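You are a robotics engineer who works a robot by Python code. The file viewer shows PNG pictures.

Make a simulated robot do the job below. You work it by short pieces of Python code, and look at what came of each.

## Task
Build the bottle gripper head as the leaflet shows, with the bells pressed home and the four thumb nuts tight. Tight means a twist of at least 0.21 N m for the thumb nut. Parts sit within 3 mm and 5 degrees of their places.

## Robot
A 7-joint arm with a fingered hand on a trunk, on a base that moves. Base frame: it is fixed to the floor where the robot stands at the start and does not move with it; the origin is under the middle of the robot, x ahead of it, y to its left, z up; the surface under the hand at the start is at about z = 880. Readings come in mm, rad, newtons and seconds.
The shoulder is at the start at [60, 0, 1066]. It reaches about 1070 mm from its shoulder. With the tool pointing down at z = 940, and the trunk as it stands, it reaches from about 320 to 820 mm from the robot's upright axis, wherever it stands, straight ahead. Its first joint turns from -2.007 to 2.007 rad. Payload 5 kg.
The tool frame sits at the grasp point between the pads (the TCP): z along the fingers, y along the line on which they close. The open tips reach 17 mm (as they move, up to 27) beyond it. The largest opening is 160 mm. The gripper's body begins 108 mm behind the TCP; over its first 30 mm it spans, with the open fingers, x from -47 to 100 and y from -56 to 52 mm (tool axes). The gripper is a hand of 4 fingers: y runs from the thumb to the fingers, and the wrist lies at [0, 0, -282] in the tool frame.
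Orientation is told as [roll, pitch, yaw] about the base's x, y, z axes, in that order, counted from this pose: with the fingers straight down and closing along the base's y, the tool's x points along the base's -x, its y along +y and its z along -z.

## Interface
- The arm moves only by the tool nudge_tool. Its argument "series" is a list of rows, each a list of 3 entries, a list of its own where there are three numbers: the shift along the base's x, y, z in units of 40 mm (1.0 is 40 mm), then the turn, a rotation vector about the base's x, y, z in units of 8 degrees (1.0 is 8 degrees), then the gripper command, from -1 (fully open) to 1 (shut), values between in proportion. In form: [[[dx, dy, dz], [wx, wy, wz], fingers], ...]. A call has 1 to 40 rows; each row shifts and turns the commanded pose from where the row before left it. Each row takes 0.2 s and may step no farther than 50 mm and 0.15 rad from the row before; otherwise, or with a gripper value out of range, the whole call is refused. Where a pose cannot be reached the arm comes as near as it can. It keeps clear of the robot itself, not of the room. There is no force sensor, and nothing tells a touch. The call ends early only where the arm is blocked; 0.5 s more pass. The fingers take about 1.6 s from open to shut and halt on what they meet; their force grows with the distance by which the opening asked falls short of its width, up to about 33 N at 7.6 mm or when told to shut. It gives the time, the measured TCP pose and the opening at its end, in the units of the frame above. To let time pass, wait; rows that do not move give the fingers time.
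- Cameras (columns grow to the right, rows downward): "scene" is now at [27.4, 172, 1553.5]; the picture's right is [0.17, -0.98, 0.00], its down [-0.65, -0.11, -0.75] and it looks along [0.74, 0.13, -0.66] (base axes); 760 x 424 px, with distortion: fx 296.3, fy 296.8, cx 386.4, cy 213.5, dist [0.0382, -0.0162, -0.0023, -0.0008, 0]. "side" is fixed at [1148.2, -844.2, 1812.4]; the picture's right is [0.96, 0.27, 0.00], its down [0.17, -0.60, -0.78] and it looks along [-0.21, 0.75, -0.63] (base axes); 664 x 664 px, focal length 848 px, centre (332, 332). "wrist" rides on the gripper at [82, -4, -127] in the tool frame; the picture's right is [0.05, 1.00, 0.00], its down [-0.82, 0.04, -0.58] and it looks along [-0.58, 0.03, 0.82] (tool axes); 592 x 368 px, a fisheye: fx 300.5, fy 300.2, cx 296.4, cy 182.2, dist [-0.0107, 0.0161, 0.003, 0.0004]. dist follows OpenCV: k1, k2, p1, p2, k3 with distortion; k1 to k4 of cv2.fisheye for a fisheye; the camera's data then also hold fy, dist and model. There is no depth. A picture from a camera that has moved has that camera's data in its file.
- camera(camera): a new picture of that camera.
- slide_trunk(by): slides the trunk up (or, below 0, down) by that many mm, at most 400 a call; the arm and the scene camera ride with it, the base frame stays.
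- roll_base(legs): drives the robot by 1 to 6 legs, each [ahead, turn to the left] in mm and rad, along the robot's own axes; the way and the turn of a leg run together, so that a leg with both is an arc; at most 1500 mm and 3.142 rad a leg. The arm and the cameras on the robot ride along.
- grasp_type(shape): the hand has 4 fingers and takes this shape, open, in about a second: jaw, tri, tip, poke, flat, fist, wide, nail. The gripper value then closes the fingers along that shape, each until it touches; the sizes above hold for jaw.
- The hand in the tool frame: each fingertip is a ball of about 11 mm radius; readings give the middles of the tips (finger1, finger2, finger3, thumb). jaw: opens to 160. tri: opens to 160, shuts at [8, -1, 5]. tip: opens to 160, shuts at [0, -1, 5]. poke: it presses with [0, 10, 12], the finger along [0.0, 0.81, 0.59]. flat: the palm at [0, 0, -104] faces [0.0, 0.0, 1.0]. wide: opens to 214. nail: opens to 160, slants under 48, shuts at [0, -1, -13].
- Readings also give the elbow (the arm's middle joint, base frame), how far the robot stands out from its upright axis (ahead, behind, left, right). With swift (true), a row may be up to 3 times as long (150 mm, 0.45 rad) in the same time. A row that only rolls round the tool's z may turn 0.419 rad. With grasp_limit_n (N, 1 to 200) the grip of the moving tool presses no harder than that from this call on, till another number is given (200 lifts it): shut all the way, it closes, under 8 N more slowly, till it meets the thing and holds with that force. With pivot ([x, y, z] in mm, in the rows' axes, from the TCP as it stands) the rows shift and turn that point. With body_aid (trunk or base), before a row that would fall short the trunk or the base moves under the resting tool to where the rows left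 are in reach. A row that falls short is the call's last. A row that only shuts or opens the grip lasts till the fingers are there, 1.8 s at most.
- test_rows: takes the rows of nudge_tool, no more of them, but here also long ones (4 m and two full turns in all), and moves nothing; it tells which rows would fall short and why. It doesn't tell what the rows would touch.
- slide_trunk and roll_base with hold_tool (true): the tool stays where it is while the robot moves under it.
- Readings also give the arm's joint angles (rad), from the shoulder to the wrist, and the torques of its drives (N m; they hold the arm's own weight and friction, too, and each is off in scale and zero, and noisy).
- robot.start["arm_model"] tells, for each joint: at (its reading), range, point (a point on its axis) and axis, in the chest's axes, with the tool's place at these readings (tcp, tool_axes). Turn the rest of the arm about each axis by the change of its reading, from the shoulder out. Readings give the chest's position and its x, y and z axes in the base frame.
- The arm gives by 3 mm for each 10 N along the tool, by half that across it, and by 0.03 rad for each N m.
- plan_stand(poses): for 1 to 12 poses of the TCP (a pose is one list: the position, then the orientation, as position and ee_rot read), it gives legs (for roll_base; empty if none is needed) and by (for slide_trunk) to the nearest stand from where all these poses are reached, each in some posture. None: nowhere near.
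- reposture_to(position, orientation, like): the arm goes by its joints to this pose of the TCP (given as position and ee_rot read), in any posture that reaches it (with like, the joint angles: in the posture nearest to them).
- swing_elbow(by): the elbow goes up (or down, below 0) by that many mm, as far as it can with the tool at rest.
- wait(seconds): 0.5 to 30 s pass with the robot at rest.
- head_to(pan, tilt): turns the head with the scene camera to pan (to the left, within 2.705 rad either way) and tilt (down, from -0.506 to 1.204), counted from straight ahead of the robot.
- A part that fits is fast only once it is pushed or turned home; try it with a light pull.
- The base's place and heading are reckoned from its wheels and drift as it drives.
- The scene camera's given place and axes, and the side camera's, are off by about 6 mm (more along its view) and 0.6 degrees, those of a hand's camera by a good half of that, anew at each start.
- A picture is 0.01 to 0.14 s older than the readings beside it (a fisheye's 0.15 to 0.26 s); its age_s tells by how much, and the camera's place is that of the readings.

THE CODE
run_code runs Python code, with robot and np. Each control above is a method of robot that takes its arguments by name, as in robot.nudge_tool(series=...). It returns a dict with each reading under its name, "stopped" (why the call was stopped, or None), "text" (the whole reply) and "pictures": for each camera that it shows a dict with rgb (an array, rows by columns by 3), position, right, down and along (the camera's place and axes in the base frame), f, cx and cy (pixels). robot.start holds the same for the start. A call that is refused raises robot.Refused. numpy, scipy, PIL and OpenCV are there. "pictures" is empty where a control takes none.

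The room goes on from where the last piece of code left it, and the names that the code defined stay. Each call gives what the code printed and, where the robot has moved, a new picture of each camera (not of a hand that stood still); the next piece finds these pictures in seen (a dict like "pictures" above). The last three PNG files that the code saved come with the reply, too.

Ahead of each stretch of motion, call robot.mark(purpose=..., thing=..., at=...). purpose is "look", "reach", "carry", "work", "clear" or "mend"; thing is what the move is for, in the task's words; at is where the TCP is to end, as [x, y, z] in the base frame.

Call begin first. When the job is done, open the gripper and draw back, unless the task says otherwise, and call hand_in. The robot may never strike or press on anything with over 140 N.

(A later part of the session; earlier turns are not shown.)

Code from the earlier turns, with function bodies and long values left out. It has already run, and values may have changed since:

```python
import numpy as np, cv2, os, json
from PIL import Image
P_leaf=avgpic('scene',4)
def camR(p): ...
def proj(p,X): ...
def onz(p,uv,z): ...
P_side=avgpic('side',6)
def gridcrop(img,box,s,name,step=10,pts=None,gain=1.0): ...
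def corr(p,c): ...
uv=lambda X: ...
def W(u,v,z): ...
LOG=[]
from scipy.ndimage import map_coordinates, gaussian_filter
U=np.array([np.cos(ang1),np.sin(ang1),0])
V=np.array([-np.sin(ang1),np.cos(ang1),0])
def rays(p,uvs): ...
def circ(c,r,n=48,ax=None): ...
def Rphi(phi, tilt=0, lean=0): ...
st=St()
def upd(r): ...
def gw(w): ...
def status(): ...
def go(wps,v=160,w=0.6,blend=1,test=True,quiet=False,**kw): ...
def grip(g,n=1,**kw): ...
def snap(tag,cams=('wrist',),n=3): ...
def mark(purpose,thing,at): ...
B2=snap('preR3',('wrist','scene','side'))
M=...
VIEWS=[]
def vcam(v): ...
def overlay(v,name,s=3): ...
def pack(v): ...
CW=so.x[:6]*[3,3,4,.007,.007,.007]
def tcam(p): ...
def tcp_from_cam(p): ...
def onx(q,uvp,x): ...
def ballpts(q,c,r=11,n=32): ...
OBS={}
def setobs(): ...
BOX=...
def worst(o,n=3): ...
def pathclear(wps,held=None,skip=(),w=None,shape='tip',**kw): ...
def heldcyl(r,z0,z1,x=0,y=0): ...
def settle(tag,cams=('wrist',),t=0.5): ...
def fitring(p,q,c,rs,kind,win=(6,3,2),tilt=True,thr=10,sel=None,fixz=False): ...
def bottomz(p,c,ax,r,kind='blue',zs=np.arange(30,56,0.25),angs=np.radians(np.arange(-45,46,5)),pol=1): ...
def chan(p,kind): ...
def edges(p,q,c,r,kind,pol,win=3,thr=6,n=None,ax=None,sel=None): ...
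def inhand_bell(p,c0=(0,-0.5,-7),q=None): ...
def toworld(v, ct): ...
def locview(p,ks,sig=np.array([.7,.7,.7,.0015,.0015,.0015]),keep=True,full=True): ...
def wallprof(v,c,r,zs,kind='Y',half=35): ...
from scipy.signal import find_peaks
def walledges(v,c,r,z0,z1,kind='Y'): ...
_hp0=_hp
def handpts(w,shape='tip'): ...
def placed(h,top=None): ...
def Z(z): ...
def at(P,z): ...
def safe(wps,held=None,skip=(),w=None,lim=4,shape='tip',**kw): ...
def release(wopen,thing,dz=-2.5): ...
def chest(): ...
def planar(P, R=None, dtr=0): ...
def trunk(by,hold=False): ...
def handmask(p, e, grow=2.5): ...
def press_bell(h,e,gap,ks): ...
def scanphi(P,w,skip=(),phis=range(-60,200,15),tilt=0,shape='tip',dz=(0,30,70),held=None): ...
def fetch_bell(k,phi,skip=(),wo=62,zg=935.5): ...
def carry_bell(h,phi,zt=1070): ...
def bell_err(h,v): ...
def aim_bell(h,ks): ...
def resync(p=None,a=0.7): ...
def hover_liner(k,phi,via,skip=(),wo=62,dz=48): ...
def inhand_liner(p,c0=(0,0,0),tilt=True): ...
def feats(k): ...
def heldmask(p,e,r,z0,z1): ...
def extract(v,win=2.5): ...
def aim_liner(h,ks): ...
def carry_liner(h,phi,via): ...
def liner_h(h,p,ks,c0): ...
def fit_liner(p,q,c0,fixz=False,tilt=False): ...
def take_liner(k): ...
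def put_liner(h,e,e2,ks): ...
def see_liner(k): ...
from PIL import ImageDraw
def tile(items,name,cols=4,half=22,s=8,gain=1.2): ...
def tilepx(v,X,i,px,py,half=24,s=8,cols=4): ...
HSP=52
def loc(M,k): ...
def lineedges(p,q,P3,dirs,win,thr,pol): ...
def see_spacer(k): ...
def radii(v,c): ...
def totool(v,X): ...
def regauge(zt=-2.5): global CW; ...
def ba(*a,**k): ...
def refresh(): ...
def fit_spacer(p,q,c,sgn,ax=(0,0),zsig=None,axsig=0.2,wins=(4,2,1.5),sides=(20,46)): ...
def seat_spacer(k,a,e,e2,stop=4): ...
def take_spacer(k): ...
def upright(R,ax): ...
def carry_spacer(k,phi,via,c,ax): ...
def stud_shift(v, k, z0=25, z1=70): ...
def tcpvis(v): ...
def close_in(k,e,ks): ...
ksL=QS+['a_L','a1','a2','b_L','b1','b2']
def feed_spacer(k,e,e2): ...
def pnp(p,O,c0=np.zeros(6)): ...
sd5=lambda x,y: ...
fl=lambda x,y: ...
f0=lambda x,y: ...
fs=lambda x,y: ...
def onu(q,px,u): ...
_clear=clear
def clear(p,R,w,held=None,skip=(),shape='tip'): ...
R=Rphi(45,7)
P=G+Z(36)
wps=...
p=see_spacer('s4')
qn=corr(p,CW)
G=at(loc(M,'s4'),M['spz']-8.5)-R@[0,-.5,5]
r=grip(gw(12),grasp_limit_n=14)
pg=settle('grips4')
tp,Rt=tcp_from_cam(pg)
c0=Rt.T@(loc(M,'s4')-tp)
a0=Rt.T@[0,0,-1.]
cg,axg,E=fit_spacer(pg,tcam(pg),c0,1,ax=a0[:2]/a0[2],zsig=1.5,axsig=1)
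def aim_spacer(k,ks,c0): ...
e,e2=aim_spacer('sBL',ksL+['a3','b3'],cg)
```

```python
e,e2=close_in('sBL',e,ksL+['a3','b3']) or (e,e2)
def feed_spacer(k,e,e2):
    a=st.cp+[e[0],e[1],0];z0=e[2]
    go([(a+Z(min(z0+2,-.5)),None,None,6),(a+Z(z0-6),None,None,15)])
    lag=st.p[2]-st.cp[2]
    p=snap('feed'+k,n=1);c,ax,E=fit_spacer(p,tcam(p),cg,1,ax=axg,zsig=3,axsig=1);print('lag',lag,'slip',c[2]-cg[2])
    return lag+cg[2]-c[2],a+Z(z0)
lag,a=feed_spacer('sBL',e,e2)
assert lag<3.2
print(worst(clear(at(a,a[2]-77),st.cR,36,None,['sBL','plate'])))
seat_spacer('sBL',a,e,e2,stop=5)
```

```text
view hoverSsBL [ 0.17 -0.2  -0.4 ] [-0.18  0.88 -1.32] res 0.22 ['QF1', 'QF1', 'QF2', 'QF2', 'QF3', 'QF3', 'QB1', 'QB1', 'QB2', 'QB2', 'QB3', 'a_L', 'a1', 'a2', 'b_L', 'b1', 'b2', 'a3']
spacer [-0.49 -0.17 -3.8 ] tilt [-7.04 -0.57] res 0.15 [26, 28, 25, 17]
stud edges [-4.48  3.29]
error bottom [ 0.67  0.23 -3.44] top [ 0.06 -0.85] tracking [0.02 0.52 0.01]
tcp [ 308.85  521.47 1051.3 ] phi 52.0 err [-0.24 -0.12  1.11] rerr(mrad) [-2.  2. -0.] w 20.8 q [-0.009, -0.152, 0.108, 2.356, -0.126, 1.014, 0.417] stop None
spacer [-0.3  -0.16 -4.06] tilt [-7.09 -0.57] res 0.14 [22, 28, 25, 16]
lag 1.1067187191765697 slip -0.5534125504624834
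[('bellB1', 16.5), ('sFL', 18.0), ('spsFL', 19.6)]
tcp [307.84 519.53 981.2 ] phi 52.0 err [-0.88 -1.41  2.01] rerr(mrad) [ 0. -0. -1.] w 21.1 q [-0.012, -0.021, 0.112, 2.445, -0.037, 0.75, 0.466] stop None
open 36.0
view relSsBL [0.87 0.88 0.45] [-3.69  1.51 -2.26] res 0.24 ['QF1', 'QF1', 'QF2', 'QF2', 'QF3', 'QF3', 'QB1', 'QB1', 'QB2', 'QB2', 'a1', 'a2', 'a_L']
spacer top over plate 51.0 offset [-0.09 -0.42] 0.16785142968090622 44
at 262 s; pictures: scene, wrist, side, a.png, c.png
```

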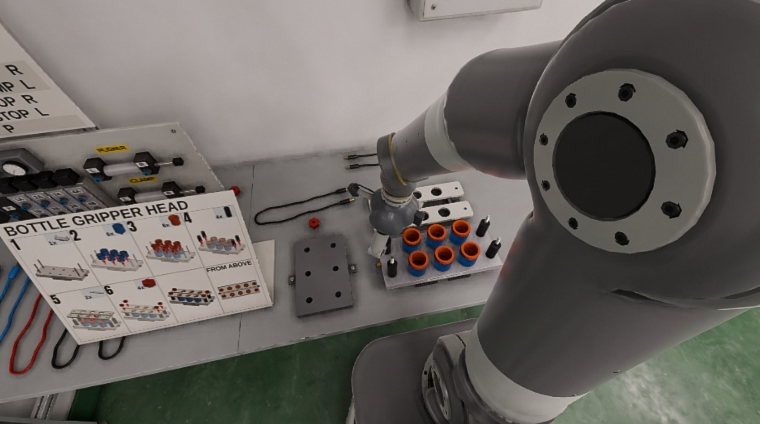

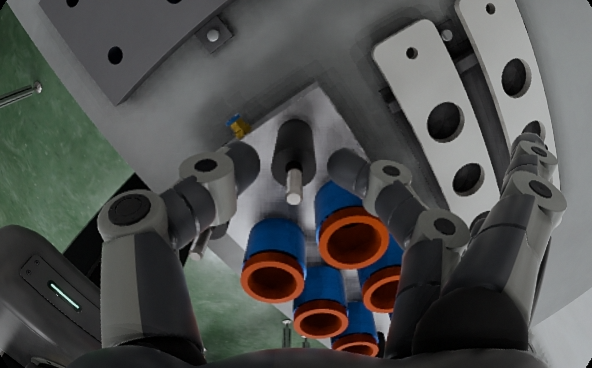

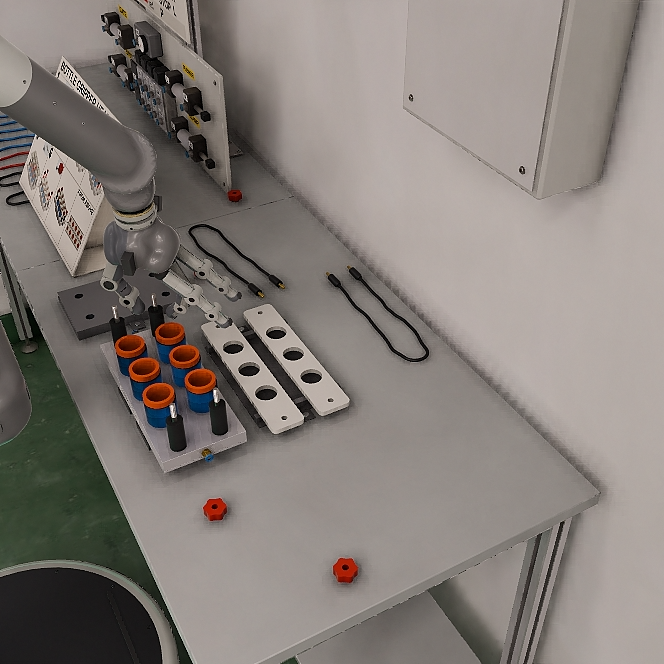

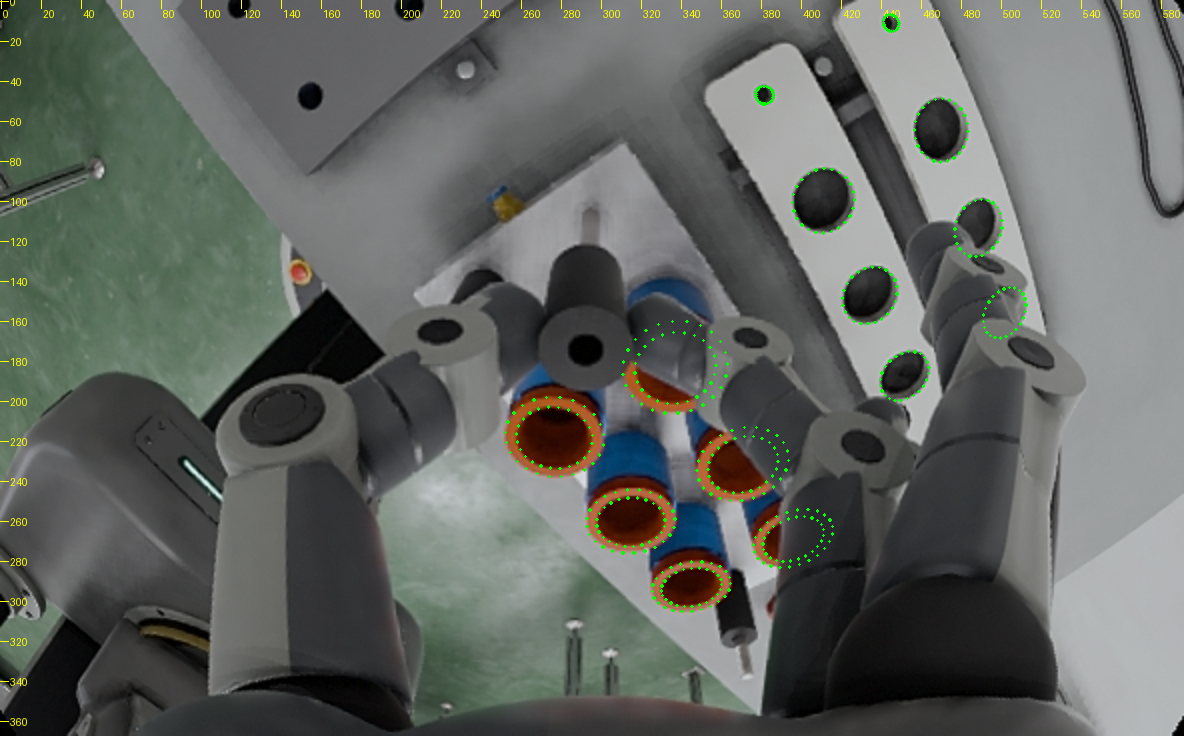

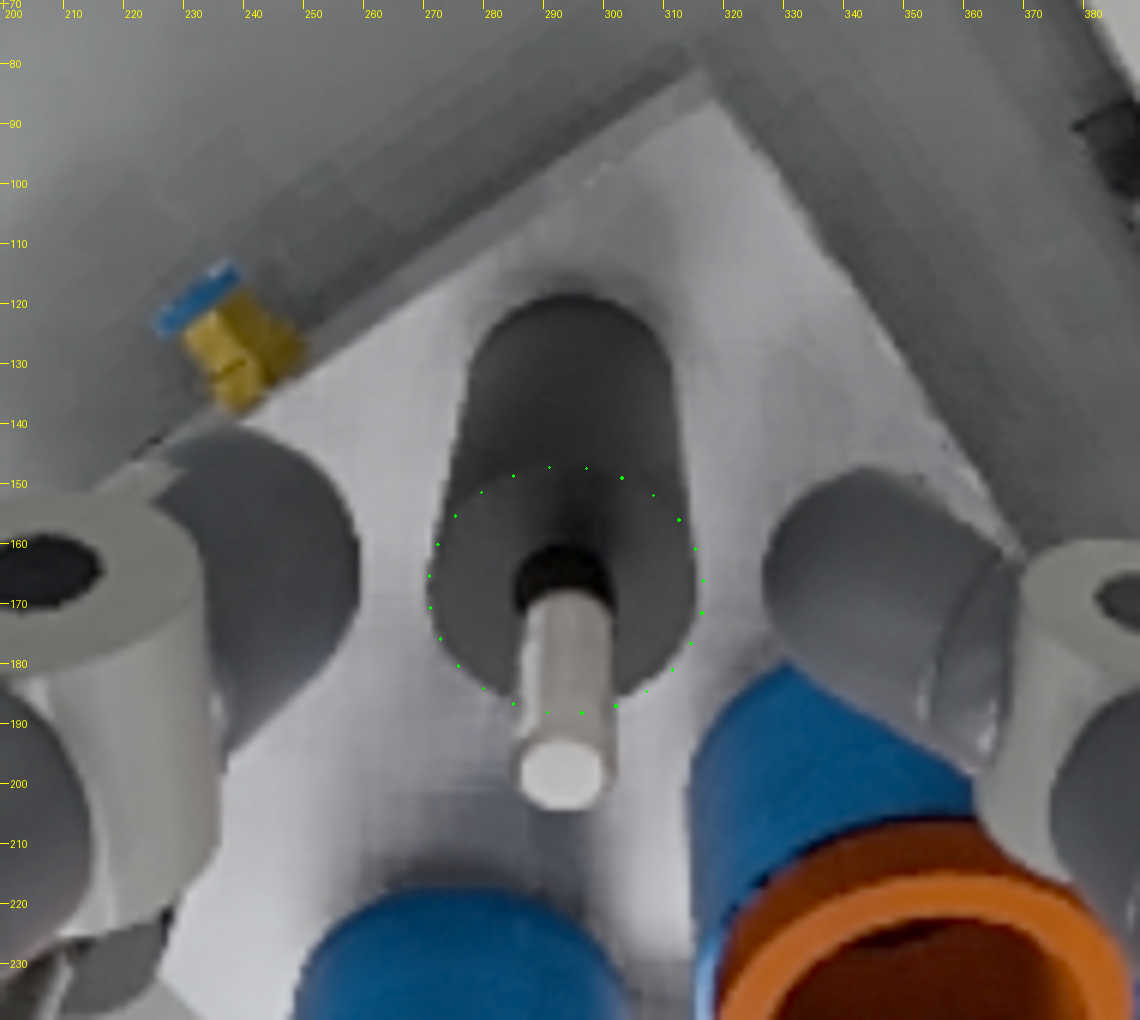

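```python
VT={v['p']['tag']:v for v in VIEWS}
def rect(v,z,u0,u1,v0,v1,s=3):
    q=vcam(v) if 'd' in v else v;p=v['p'] if 'd' in v else v
    uu,vv=np.meshgrid(np.arange(u0,u1,1/s),np.arange(v1,v0,-1/s));X=uu[...,None]*U+vv[...,None]*V+np.array([0,0,z])
    m=proj(q,X.reshape(-1,3)).reshape(uu.shape+(2,)).astype(np.float32);im=Image.fromarray(cv2.remap(p['rgb'],m[...,0],m[...,1],cv2.INTER_CUBIC));d=ImageDraw.Draw(im)
    for a in range(-(-int(u0)//20)*20,int(u1),20): d.line([(a-u0)*s,0,(a-u0)*s,8],fill=(255,255,0));d.text(((a-u0)*s+2,8),str(a),fill=(255,255,0))
    for a in range(-(-int(v0)//10)*10,int(v1),10): d.line([0,(v1-a)*s,8,(v1-a)*s],fill=(255,255,0));d.text((10,(v1-a)*s-5),str(a),fill=(255,255,0))
    return im
def stack(ims,name):
    o=Image.new('RGB',(max(i.width for i in ims),sum(i.height for i in ims)));y=0
    for i in ims: o.paste(i,(0,y));y+=i.height
    o.save(name)
stack([rect(VT['tip'],M['barz'],275,600,580,745,4.5),rect(VT['hoverSsBL'],M['barz'],275,600,580,745,4.5)],'a.png')
def vprof(v,z,u,v0,v1):
    q=vcam(v);vs=np.arange(v0,v1,.2);g=np.mean([map_coordinates(chan(v['p'],'Y'),proj(q,np.array([W(uu,a,z) for a in vs]))[:,::-1].T,order=1) for uu in u],0);g=np.gradient(g);pk,_=find_peaks(np.abs(g),height=np.abs(g).max()*.12);return [(round(float(vs[i]),1),round(float(g[i]),1)) for i in pk]
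for t in ['tip','way1','hoverF3','hoverB2','grips2','hoverSsBL']: print(t,uv(vcam(VT[t])['position']).round(),vprof(VT[t],M['barz'],[402,405,408],580,745))
print(M['barz'],M['av'],M['bv'])
q=tcam(B2['wrist'])
for nm,px,x in [('thumb dist',(540,497),12),('thumb prox',(330,642),14),('thumb prox outer',(240,690),14),('fing dist',(1250,523),11),('fing prox',(1385,690),11)]: print(nm,onx(q,(px[0]/3-.5,px[1]/3-.5),x))
gridcrop(P_side['rgb'],(195,300,360,440),9,'b.png',10,None,1.6)
```

```text
tip [ 378.  585. 1213.] [(589.8, 26.4), (594.2, 6.0), (595.6, 15.1), (649.2, -10.9), (650.2, -14.2), (672.8, 7.5), (676.0, 3.6), (729.0, -7.4), (730.2, -8.2)]
way1 [ 200.  568. 1189.] [(585.6, -2.1), (586.4, -2.1), (595.0, 9.9), (649.6, -11.9), (672.8, 6.9), (674.6, 3.7), (730.0, -6.4)]
hoverF3 [ 417.  455. 1134.] [(585.6, -1.5), (590.8, 8.2), (595.6, 7.4), (649.8, -12.3), (668.0, 9.6), (675.4, 3.6), (729.6, -7.0), (739.2, -3.3), (740.4, -3.6)]
hoverB2 [ 378.  582. 1106.] [(595.0, 15.9), (602.8, -21.4), (606.2, -21.8), (609.6, -22.2)]
grips2 [ 347.  836. 1058.] [(581.2, -0.8), (585.0, -0.5), (587.6, -0.6), (588.8, -0.6), (590.8, -0.5), (594.0, -0.8), (649.2, 1.4), (650.4, 1.5), (656.2, -0.7), (660.4, -0.9), (661.4, -1.0), (663.2, -1.5), (670.2, 0.6), (691.6, -0.5), (693.4, -0.5), (695.0, -0.4), (696.2, -0.5), (697.2, 0.7), (698.2, 0.9), (715.2, 0.5), (716.8, 2.0), (718.4, 2.3), (719.2, 2.9), (721.6, 1.1), (722.4, 1.0), (723.8, 0.9), (724.4, 0.9), (735.0, -0.6), (736.4, -0.8), (738.0, -1.1), (739.0, -1.8), (739.8, -2.4), (741.2, -1.6), (742.2, -1.6), (743.6, -2.0), (744.6, -0.7)]
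hoverSsBL [ 254.  564. 1198.] [(595.2, 10.2), (650.0, -11.4), (672.8, 7.6), (675.8, 3.2), (730.0, -8.5), (733.0, 1.6)]
902.3696368981578 622.4960797574073 702.569199674293
thumb dist [ 12.   -52.8  -18.11]
thumb prox [ 14.   -70.03 -56.27]
thumb prox outer [ 14.   -79.06 -66.55]
fing dist [ 11.    59.33 -15.12]
fing prox [ 11.    67.07 -53.88]
at 262 s; pictures: a.png, b.png
```

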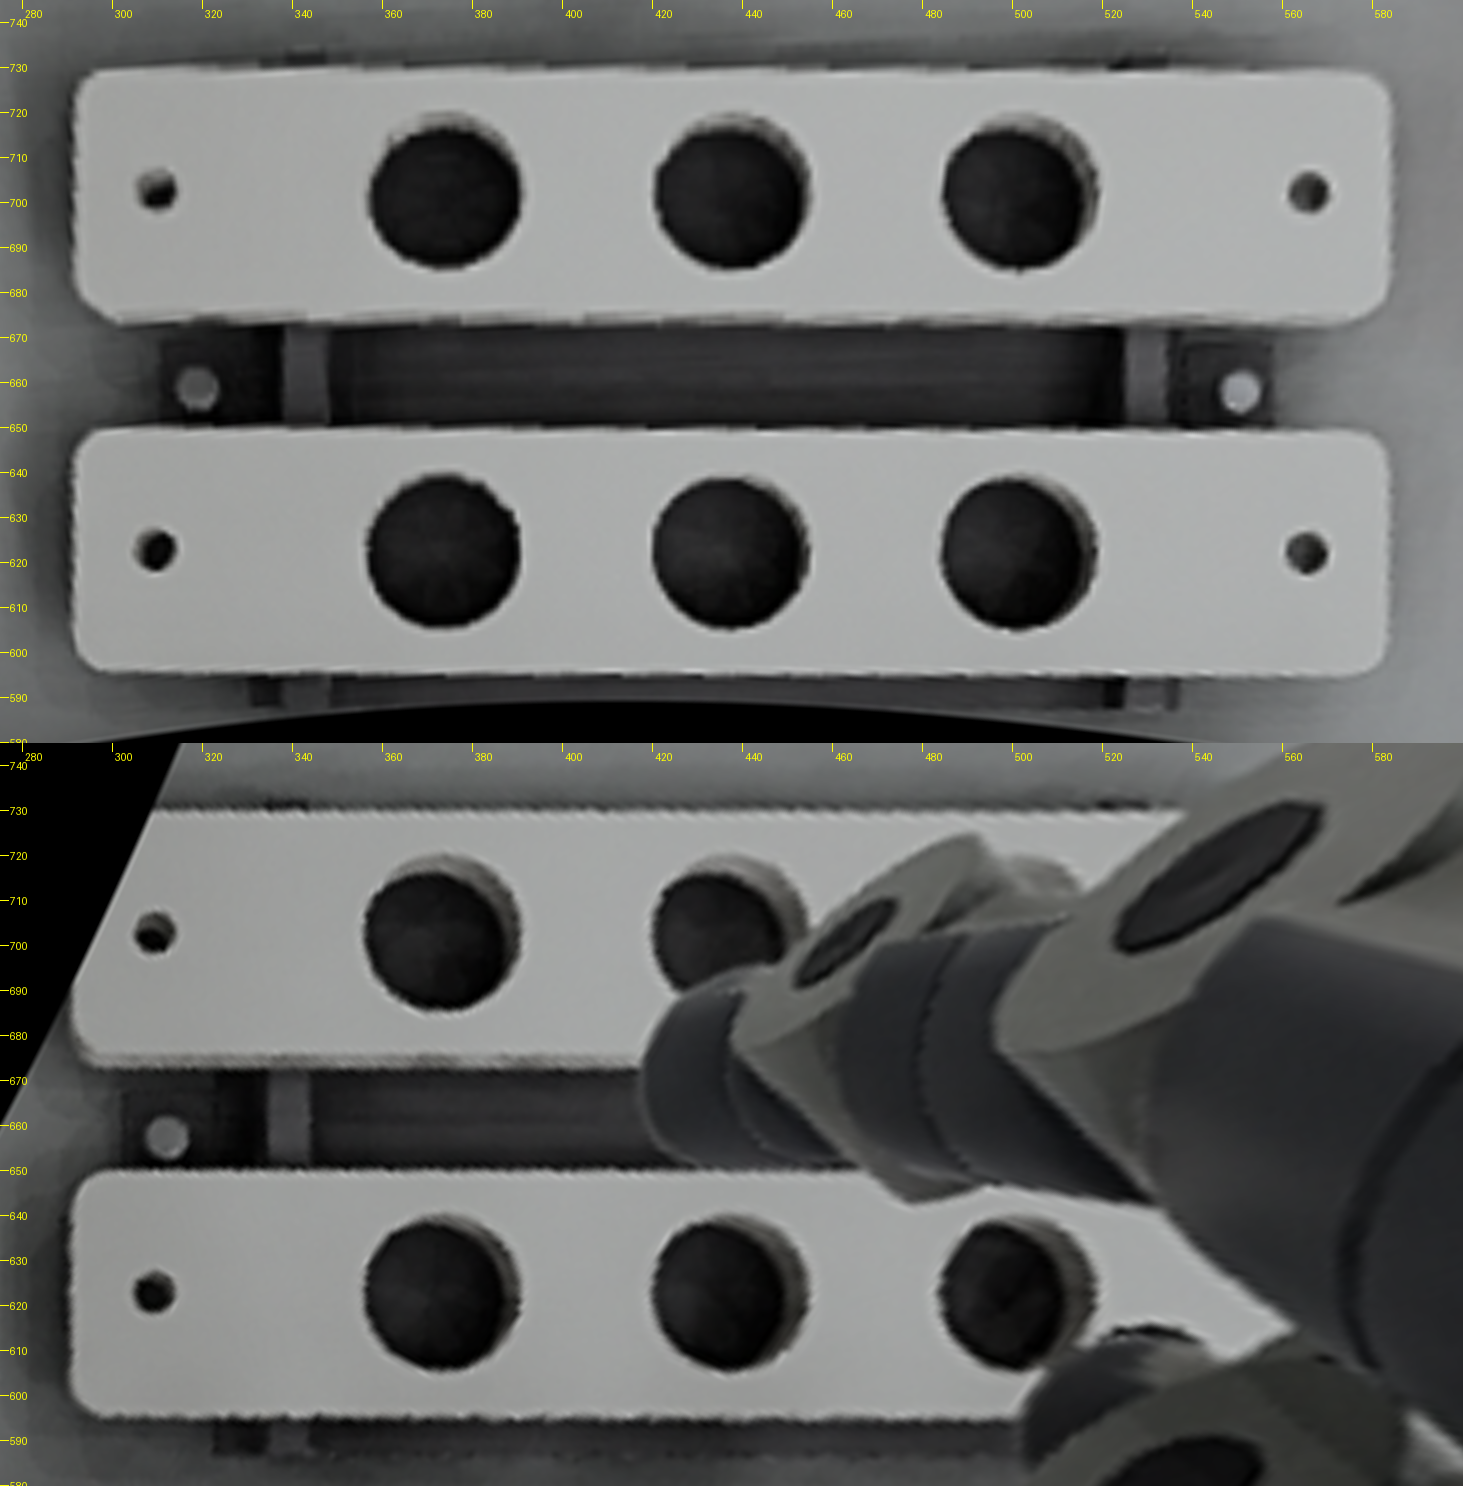

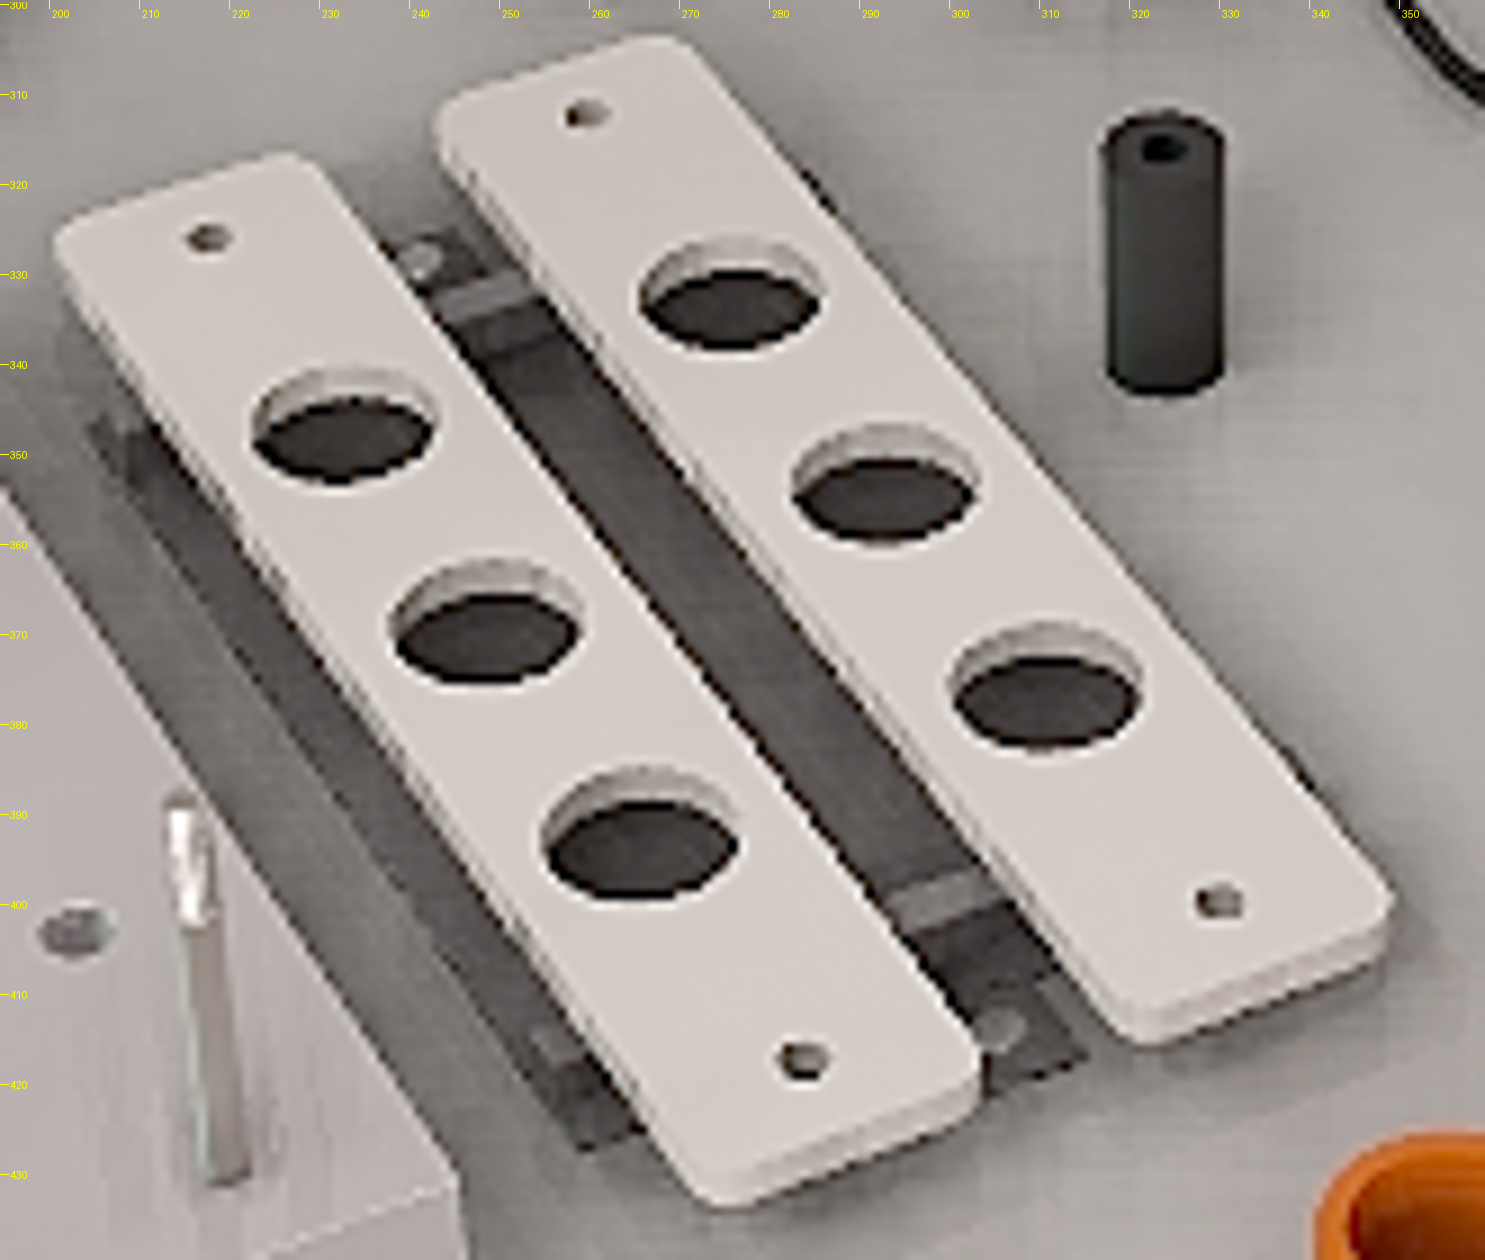

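```python
ps={}
for c in ['scene','side','wrist']:
    r=robot.camera(camera=c);ps[c]=r['pictures'][c]
    im=Image.fromarray(ps[c]['rgb']);im.resize((im.width*2,im.height*2),Image.BICUBIC).save(c+'.png')
print(r['text'])
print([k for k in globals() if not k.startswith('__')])
```

```text
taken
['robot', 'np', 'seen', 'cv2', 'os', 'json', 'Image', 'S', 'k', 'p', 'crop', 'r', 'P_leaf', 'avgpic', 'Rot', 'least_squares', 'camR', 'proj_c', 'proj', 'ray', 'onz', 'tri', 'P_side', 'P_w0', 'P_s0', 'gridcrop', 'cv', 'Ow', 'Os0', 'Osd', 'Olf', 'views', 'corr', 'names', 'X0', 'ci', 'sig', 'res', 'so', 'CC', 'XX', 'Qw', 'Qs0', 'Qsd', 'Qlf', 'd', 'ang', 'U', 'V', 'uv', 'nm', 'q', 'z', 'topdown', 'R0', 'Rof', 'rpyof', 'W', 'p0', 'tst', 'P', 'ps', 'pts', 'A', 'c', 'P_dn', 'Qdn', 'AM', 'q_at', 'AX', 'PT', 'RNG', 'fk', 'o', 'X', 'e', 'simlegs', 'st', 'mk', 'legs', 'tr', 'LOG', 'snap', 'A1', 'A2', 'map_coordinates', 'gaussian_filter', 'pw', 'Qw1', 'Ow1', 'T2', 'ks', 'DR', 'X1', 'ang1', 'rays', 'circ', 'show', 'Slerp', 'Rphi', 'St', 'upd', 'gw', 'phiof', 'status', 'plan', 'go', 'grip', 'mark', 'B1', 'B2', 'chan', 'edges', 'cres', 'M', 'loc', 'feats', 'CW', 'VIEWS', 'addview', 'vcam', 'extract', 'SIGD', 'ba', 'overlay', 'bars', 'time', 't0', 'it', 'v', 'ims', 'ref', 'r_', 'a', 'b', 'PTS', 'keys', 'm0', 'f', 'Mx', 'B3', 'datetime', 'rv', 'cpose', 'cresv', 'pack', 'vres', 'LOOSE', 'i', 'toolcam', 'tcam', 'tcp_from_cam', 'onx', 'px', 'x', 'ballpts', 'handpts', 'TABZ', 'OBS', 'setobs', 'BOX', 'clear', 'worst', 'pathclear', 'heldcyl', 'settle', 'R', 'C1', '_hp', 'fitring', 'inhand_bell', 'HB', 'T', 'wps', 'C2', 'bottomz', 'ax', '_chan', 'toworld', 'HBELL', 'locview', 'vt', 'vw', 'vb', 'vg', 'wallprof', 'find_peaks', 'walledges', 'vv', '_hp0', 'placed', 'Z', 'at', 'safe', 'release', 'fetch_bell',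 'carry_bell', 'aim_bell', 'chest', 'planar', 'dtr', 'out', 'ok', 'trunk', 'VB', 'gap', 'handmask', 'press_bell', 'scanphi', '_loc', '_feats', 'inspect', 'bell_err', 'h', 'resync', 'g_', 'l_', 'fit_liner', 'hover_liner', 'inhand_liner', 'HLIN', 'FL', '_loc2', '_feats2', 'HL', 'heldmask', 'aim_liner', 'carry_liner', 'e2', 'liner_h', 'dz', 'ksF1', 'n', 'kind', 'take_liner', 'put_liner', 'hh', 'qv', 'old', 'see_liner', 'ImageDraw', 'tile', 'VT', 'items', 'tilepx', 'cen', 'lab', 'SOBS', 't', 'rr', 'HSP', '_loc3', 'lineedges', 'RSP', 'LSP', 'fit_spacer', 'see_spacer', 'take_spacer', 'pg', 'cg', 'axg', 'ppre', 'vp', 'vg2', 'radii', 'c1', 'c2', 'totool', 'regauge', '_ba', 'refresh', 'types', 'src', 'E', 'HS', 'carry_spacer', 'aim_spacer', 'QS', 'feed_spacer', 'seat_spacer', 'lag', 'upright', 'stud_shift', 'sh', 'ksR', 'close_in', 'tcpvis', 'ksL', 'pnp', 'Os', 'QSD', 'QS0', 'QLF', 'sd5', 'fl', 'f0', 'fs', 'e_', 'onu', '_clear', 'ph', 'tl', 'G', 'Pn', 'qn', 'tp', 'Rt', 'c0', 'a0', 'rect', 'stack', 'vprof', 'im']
at 262 s; pictures: scene.png, side.png, wrist.png
```

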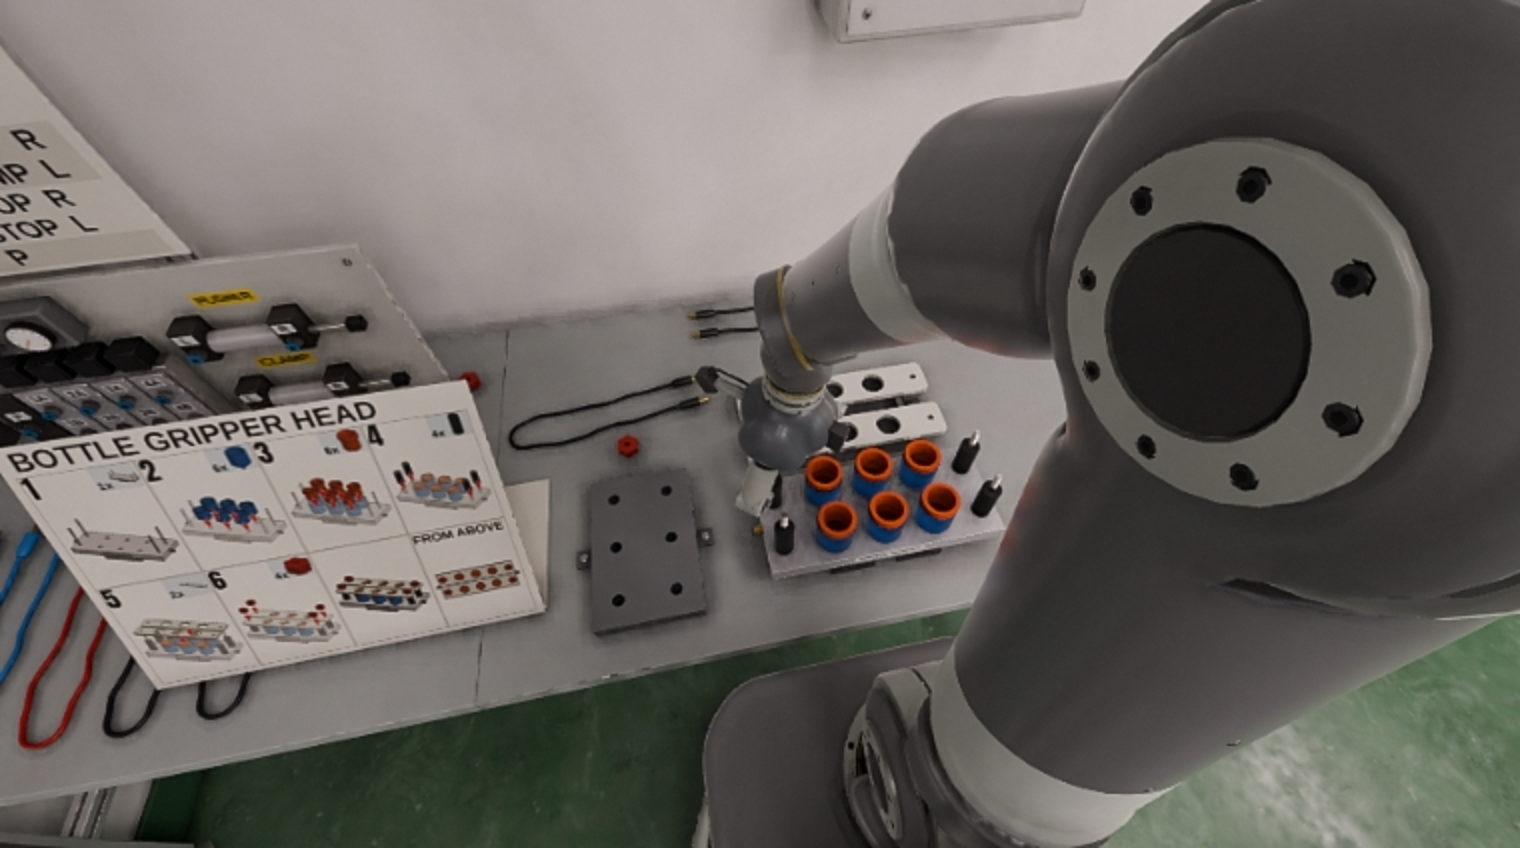

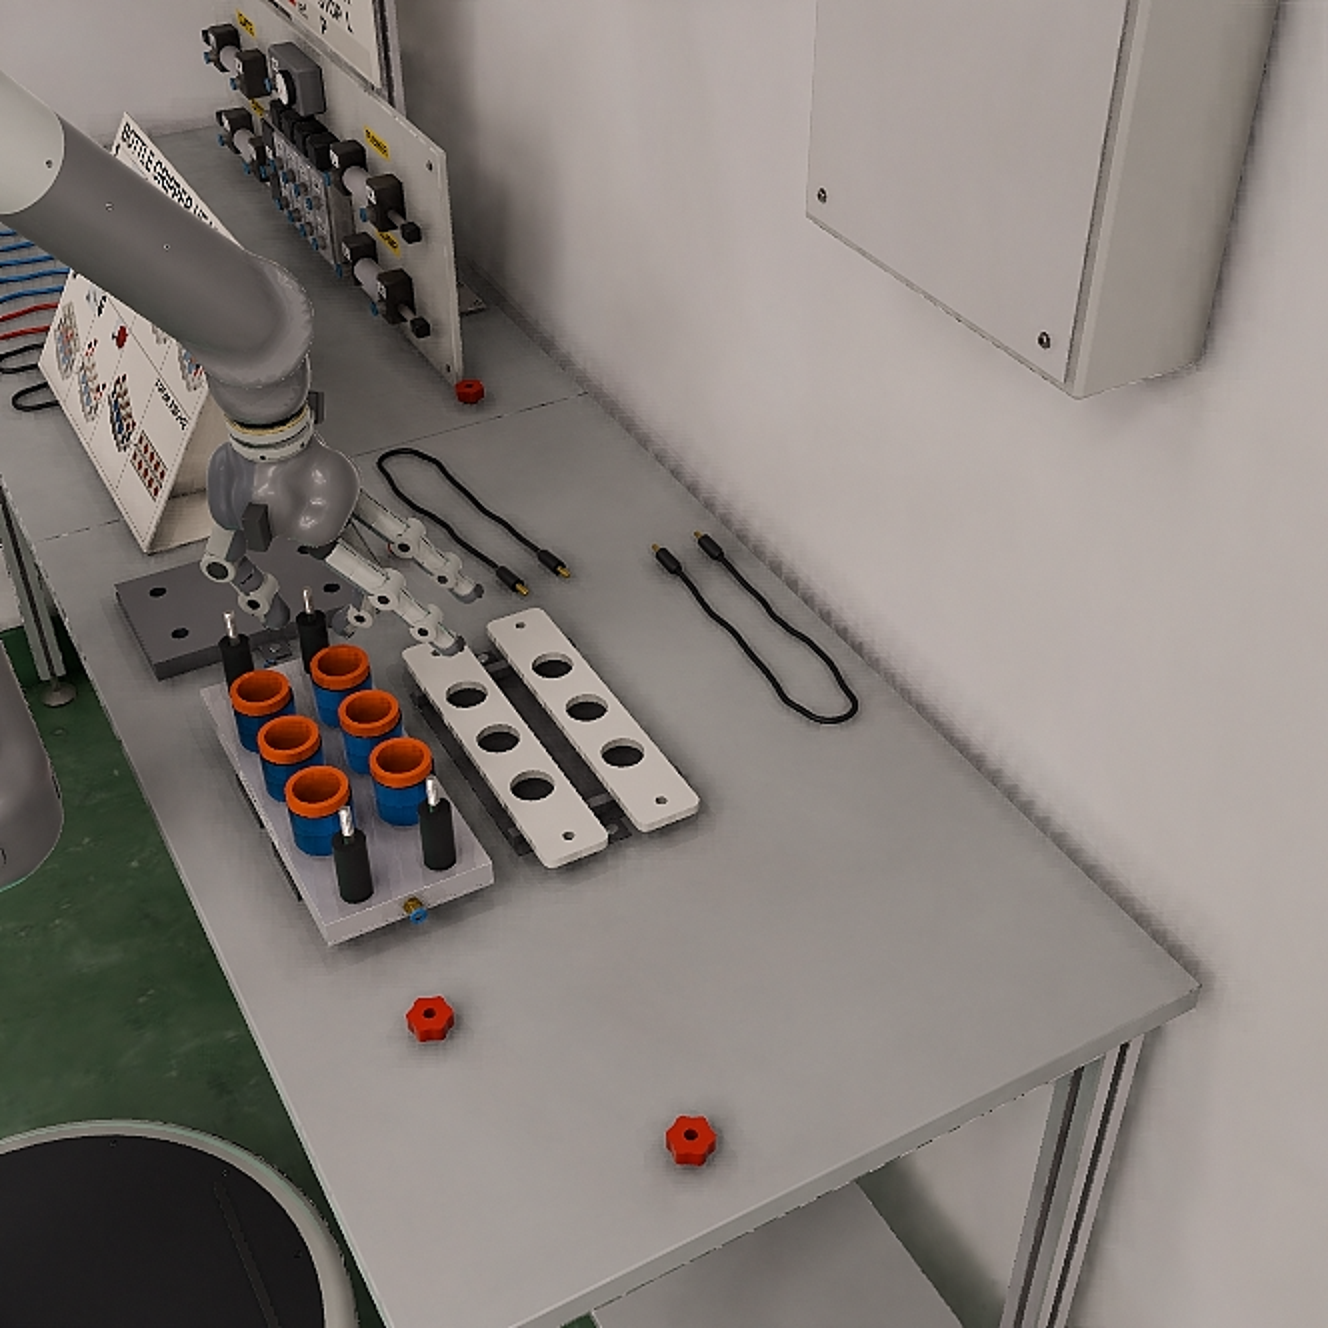

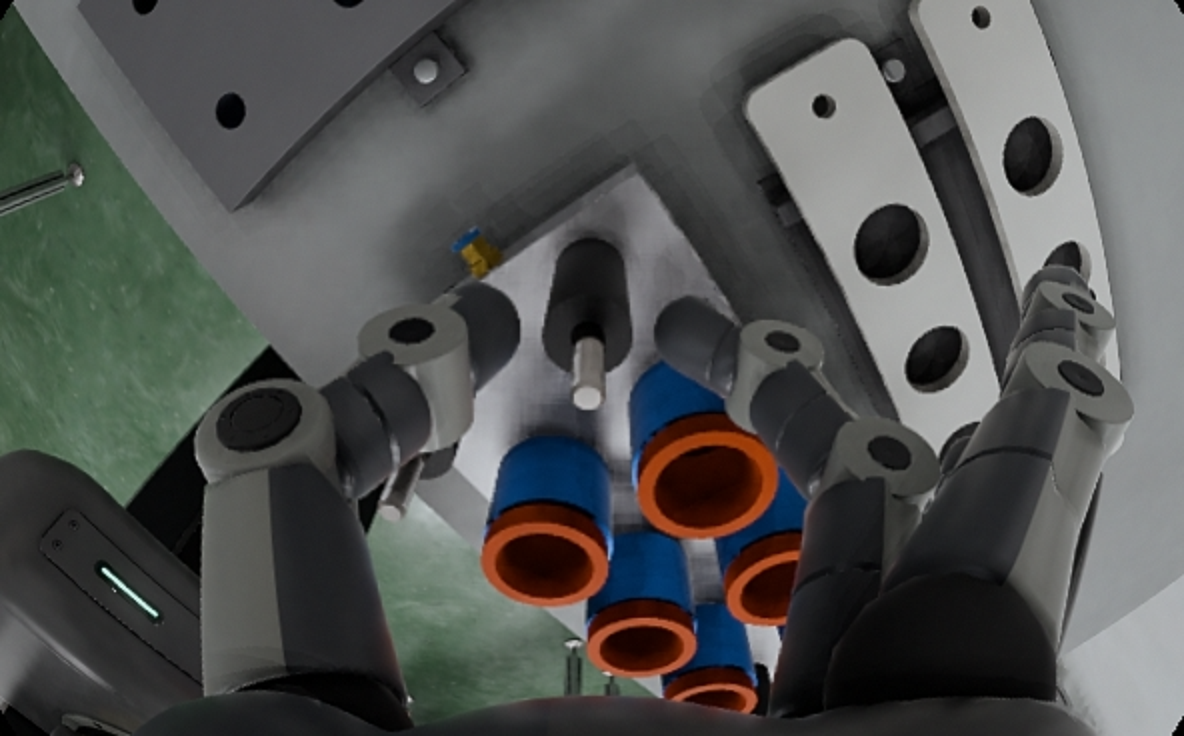

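```python
print(type(P_leaf), P_leaf['rgb'].shape)
im=Image.fromarray(P_leaf['rgb']);im.resize((im.width*2,im.height*2),Image.BICUBIC).save('leaf.png')
A=snap('lf2',('scene',),n=8)
gridcrop(A['rgb'],(30,250,280,350),6,'leaf2.png',0)
print([(q['tag'],q['cam']) for q in LOG][:12])
```

```text
<class 'dict'> (424, 760, 3)
[('stand', 'wrist'), ('stand', 'scene'), ('stand', 'side'), ('tip', 'wrist'), ('tip', 'scene'), ('tip', 'side'), ('way1', 'wrist'), ('way1', 'scene'), ('way1', 'side'), ('preR3', 'wrist'), ('preR3', 'scene'), ('preR3', 'side')]
at 262 s; pictures: leaf.png, leaf2.png
```

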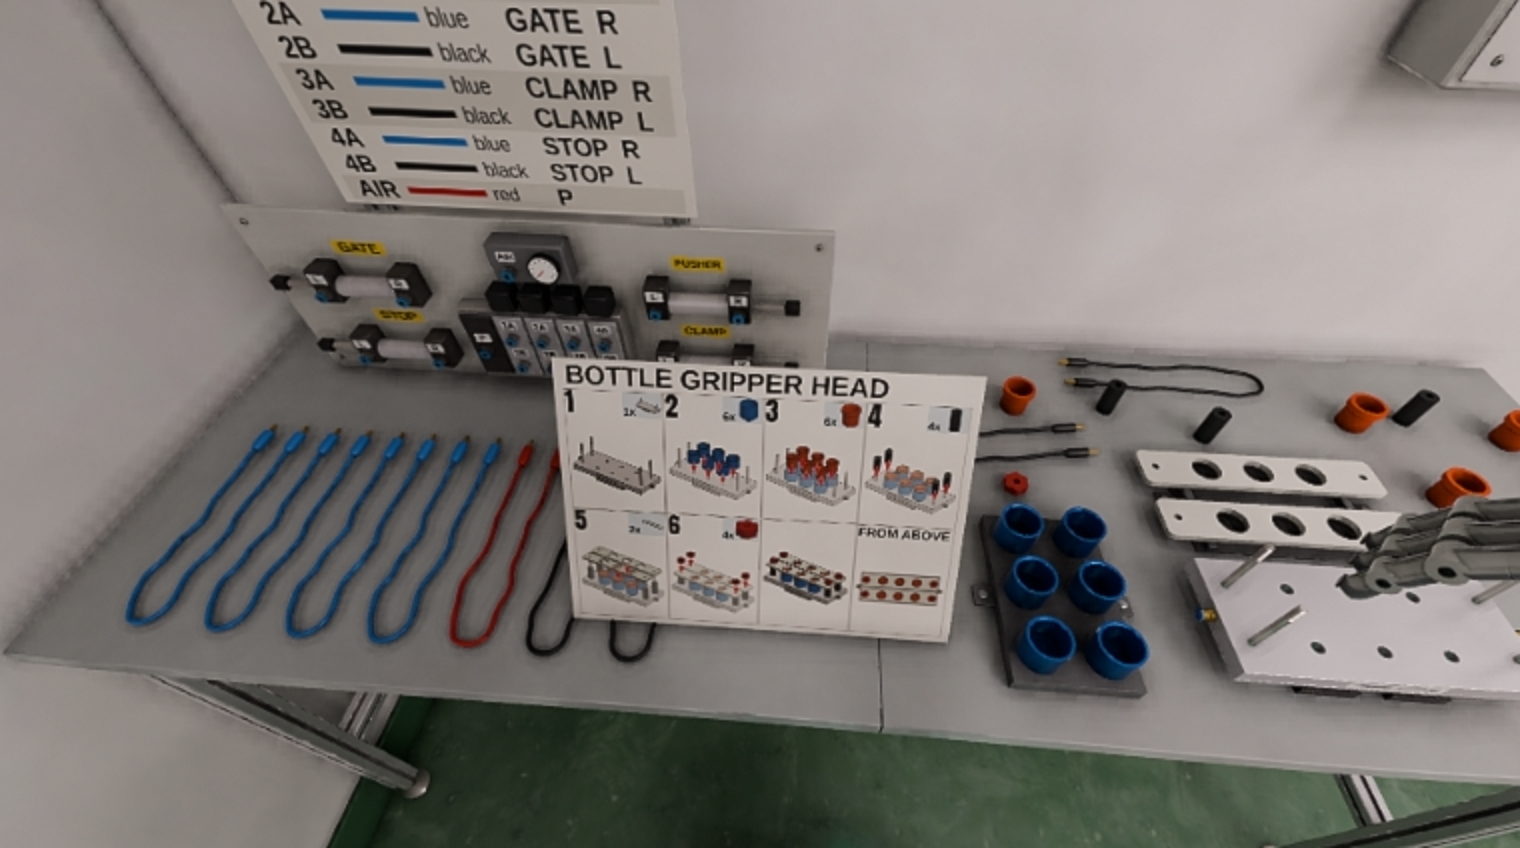

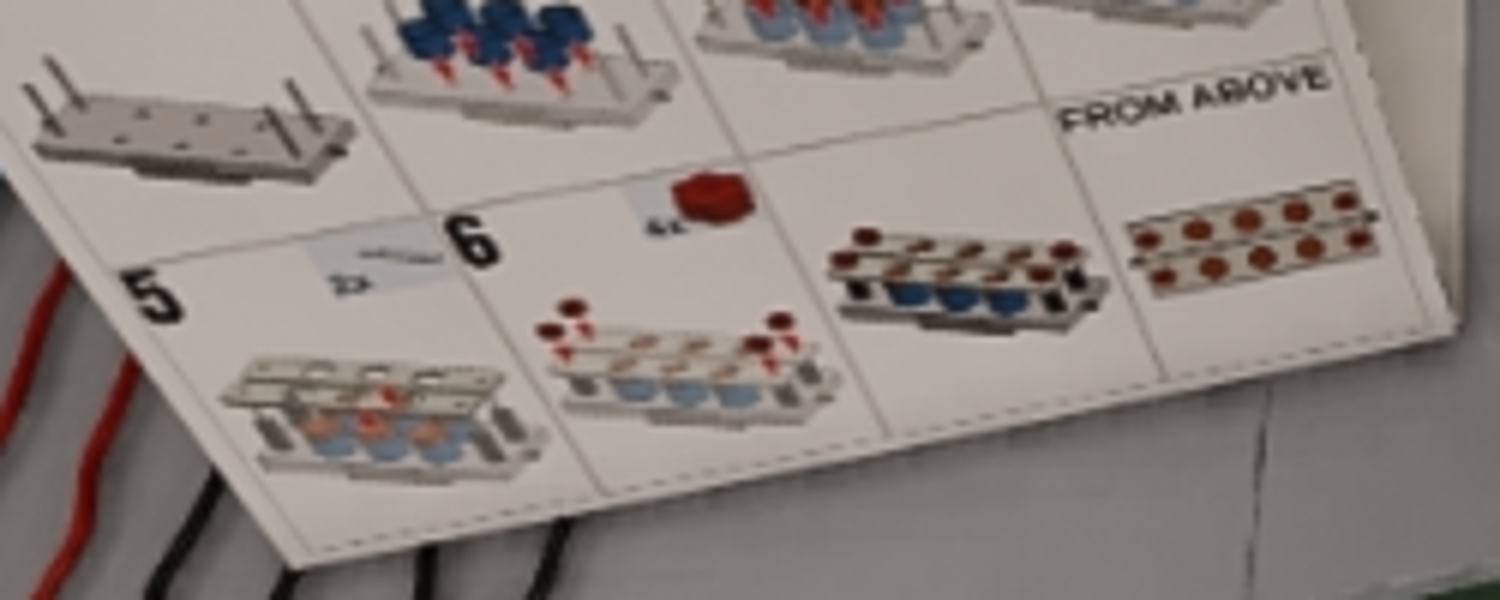

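```python
_hm0=handmask
def handmask(p,e,grow=2.5):
    if p.get('tips') is None or len(e)==0: return np.ones(len(e),bool)
    T=np.array(p['tips'])
    if abs(T[0,1]-T[1,1])>12: return _hm0(p,e,grow)
    H=_hp0(max(T[1,1]-T[3,1]-23,0),'jaw');H=H[H[:,2]>-115];q=tcam(p);d=rays(p,e)@camR(q).T;C=H[:,:3]-q['position']
    return (np.linalg.norm(np.cross(d[:,None,:],C[None]),axis=2)>H[:,3]+grow).all(1)
G=loc(M,'b2')+W(0,23.2,0);print(uv(G))
Rb=Rphi(90+np.degrees(M['ba']/1000))
H=at(G,948)
wps=[(at(st.cp,1012),None,None,110),(at(st.cp,1036)+W(3,8,0),Rphi(55),None,130),(W(365,600,1036),Rphi(70),None),(W(425,705,985),Rphi(87),None),(H,Rb,None,110)]
safe(wps,skip=('sBL','spsBL'))
print(worst(pathclear(wps),4))
print('open jaw',worst(clear(H,Rb,160,shape='jaw')))
mark('reach','white bar',at(G,903.5))
go(wps)
upd(robot.grasp_type(shape='jaw'));st.g=-1;status();print(st.r['fingertips'])
p=settle('preBarB');ksb=['b1','b2','b3','b_R','a1','a2','a3','a_R']
v=locview(p,ksb);overlay(v,'a.png',2);print('tcp vis',uv(tcpvis(v)),'cmd',uv(st.cp))
```

```text
[437.65 725.77 902.37]
clearance [('bellB1', 17.4), ('sFL', 18.9), ('spsFL', 21.2)]
[('spsBL', 6.5), ('sBL', 9.5), ('bellB1', 17.4), ('sFL', 18.9)]
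open jaw [('bara', 27.8), ('barb', 43.5), ('table', 51.9)]
tcp [436.41 725.98 948.2 ] phi 89.6 err [-1.24  0.21  0.2 ] rerr(mrad) [-1.  4. -4.] w 36.1 q [0.197, 0.517, 0.108, 1.78, -0.332, 0.993, -0.319] stop None
tcp [436.27 725.69 948.4 ] phi 89.5 err [-1.38 -0.08  0.4 ] rerr(mrad) [ 2.  3. -7.] w 159.9 q [0.197, 0.515, 0.108, 1.784, -0.332, 0.99, -0.318] stop None
[[30.2, 91.3, 5.4], [0.4, 89.6, 6.9], [-29.7, 92.0, 5.7], [0.1, -87.9, 6.4]]
view preBarB [-0.43 -0.72  0.23] [ 1.63  0.75 -0.72] res 0.16 ['b1', 'b2', 'b3', 'b_R', 'a1', 'a2', 'a3', 'a_R']
tcp vis [436.84 725.92 947.84] cmd [437.65 725.77 948.  ]
at 266 s; pictures: scene, wrist, side, a.png
```

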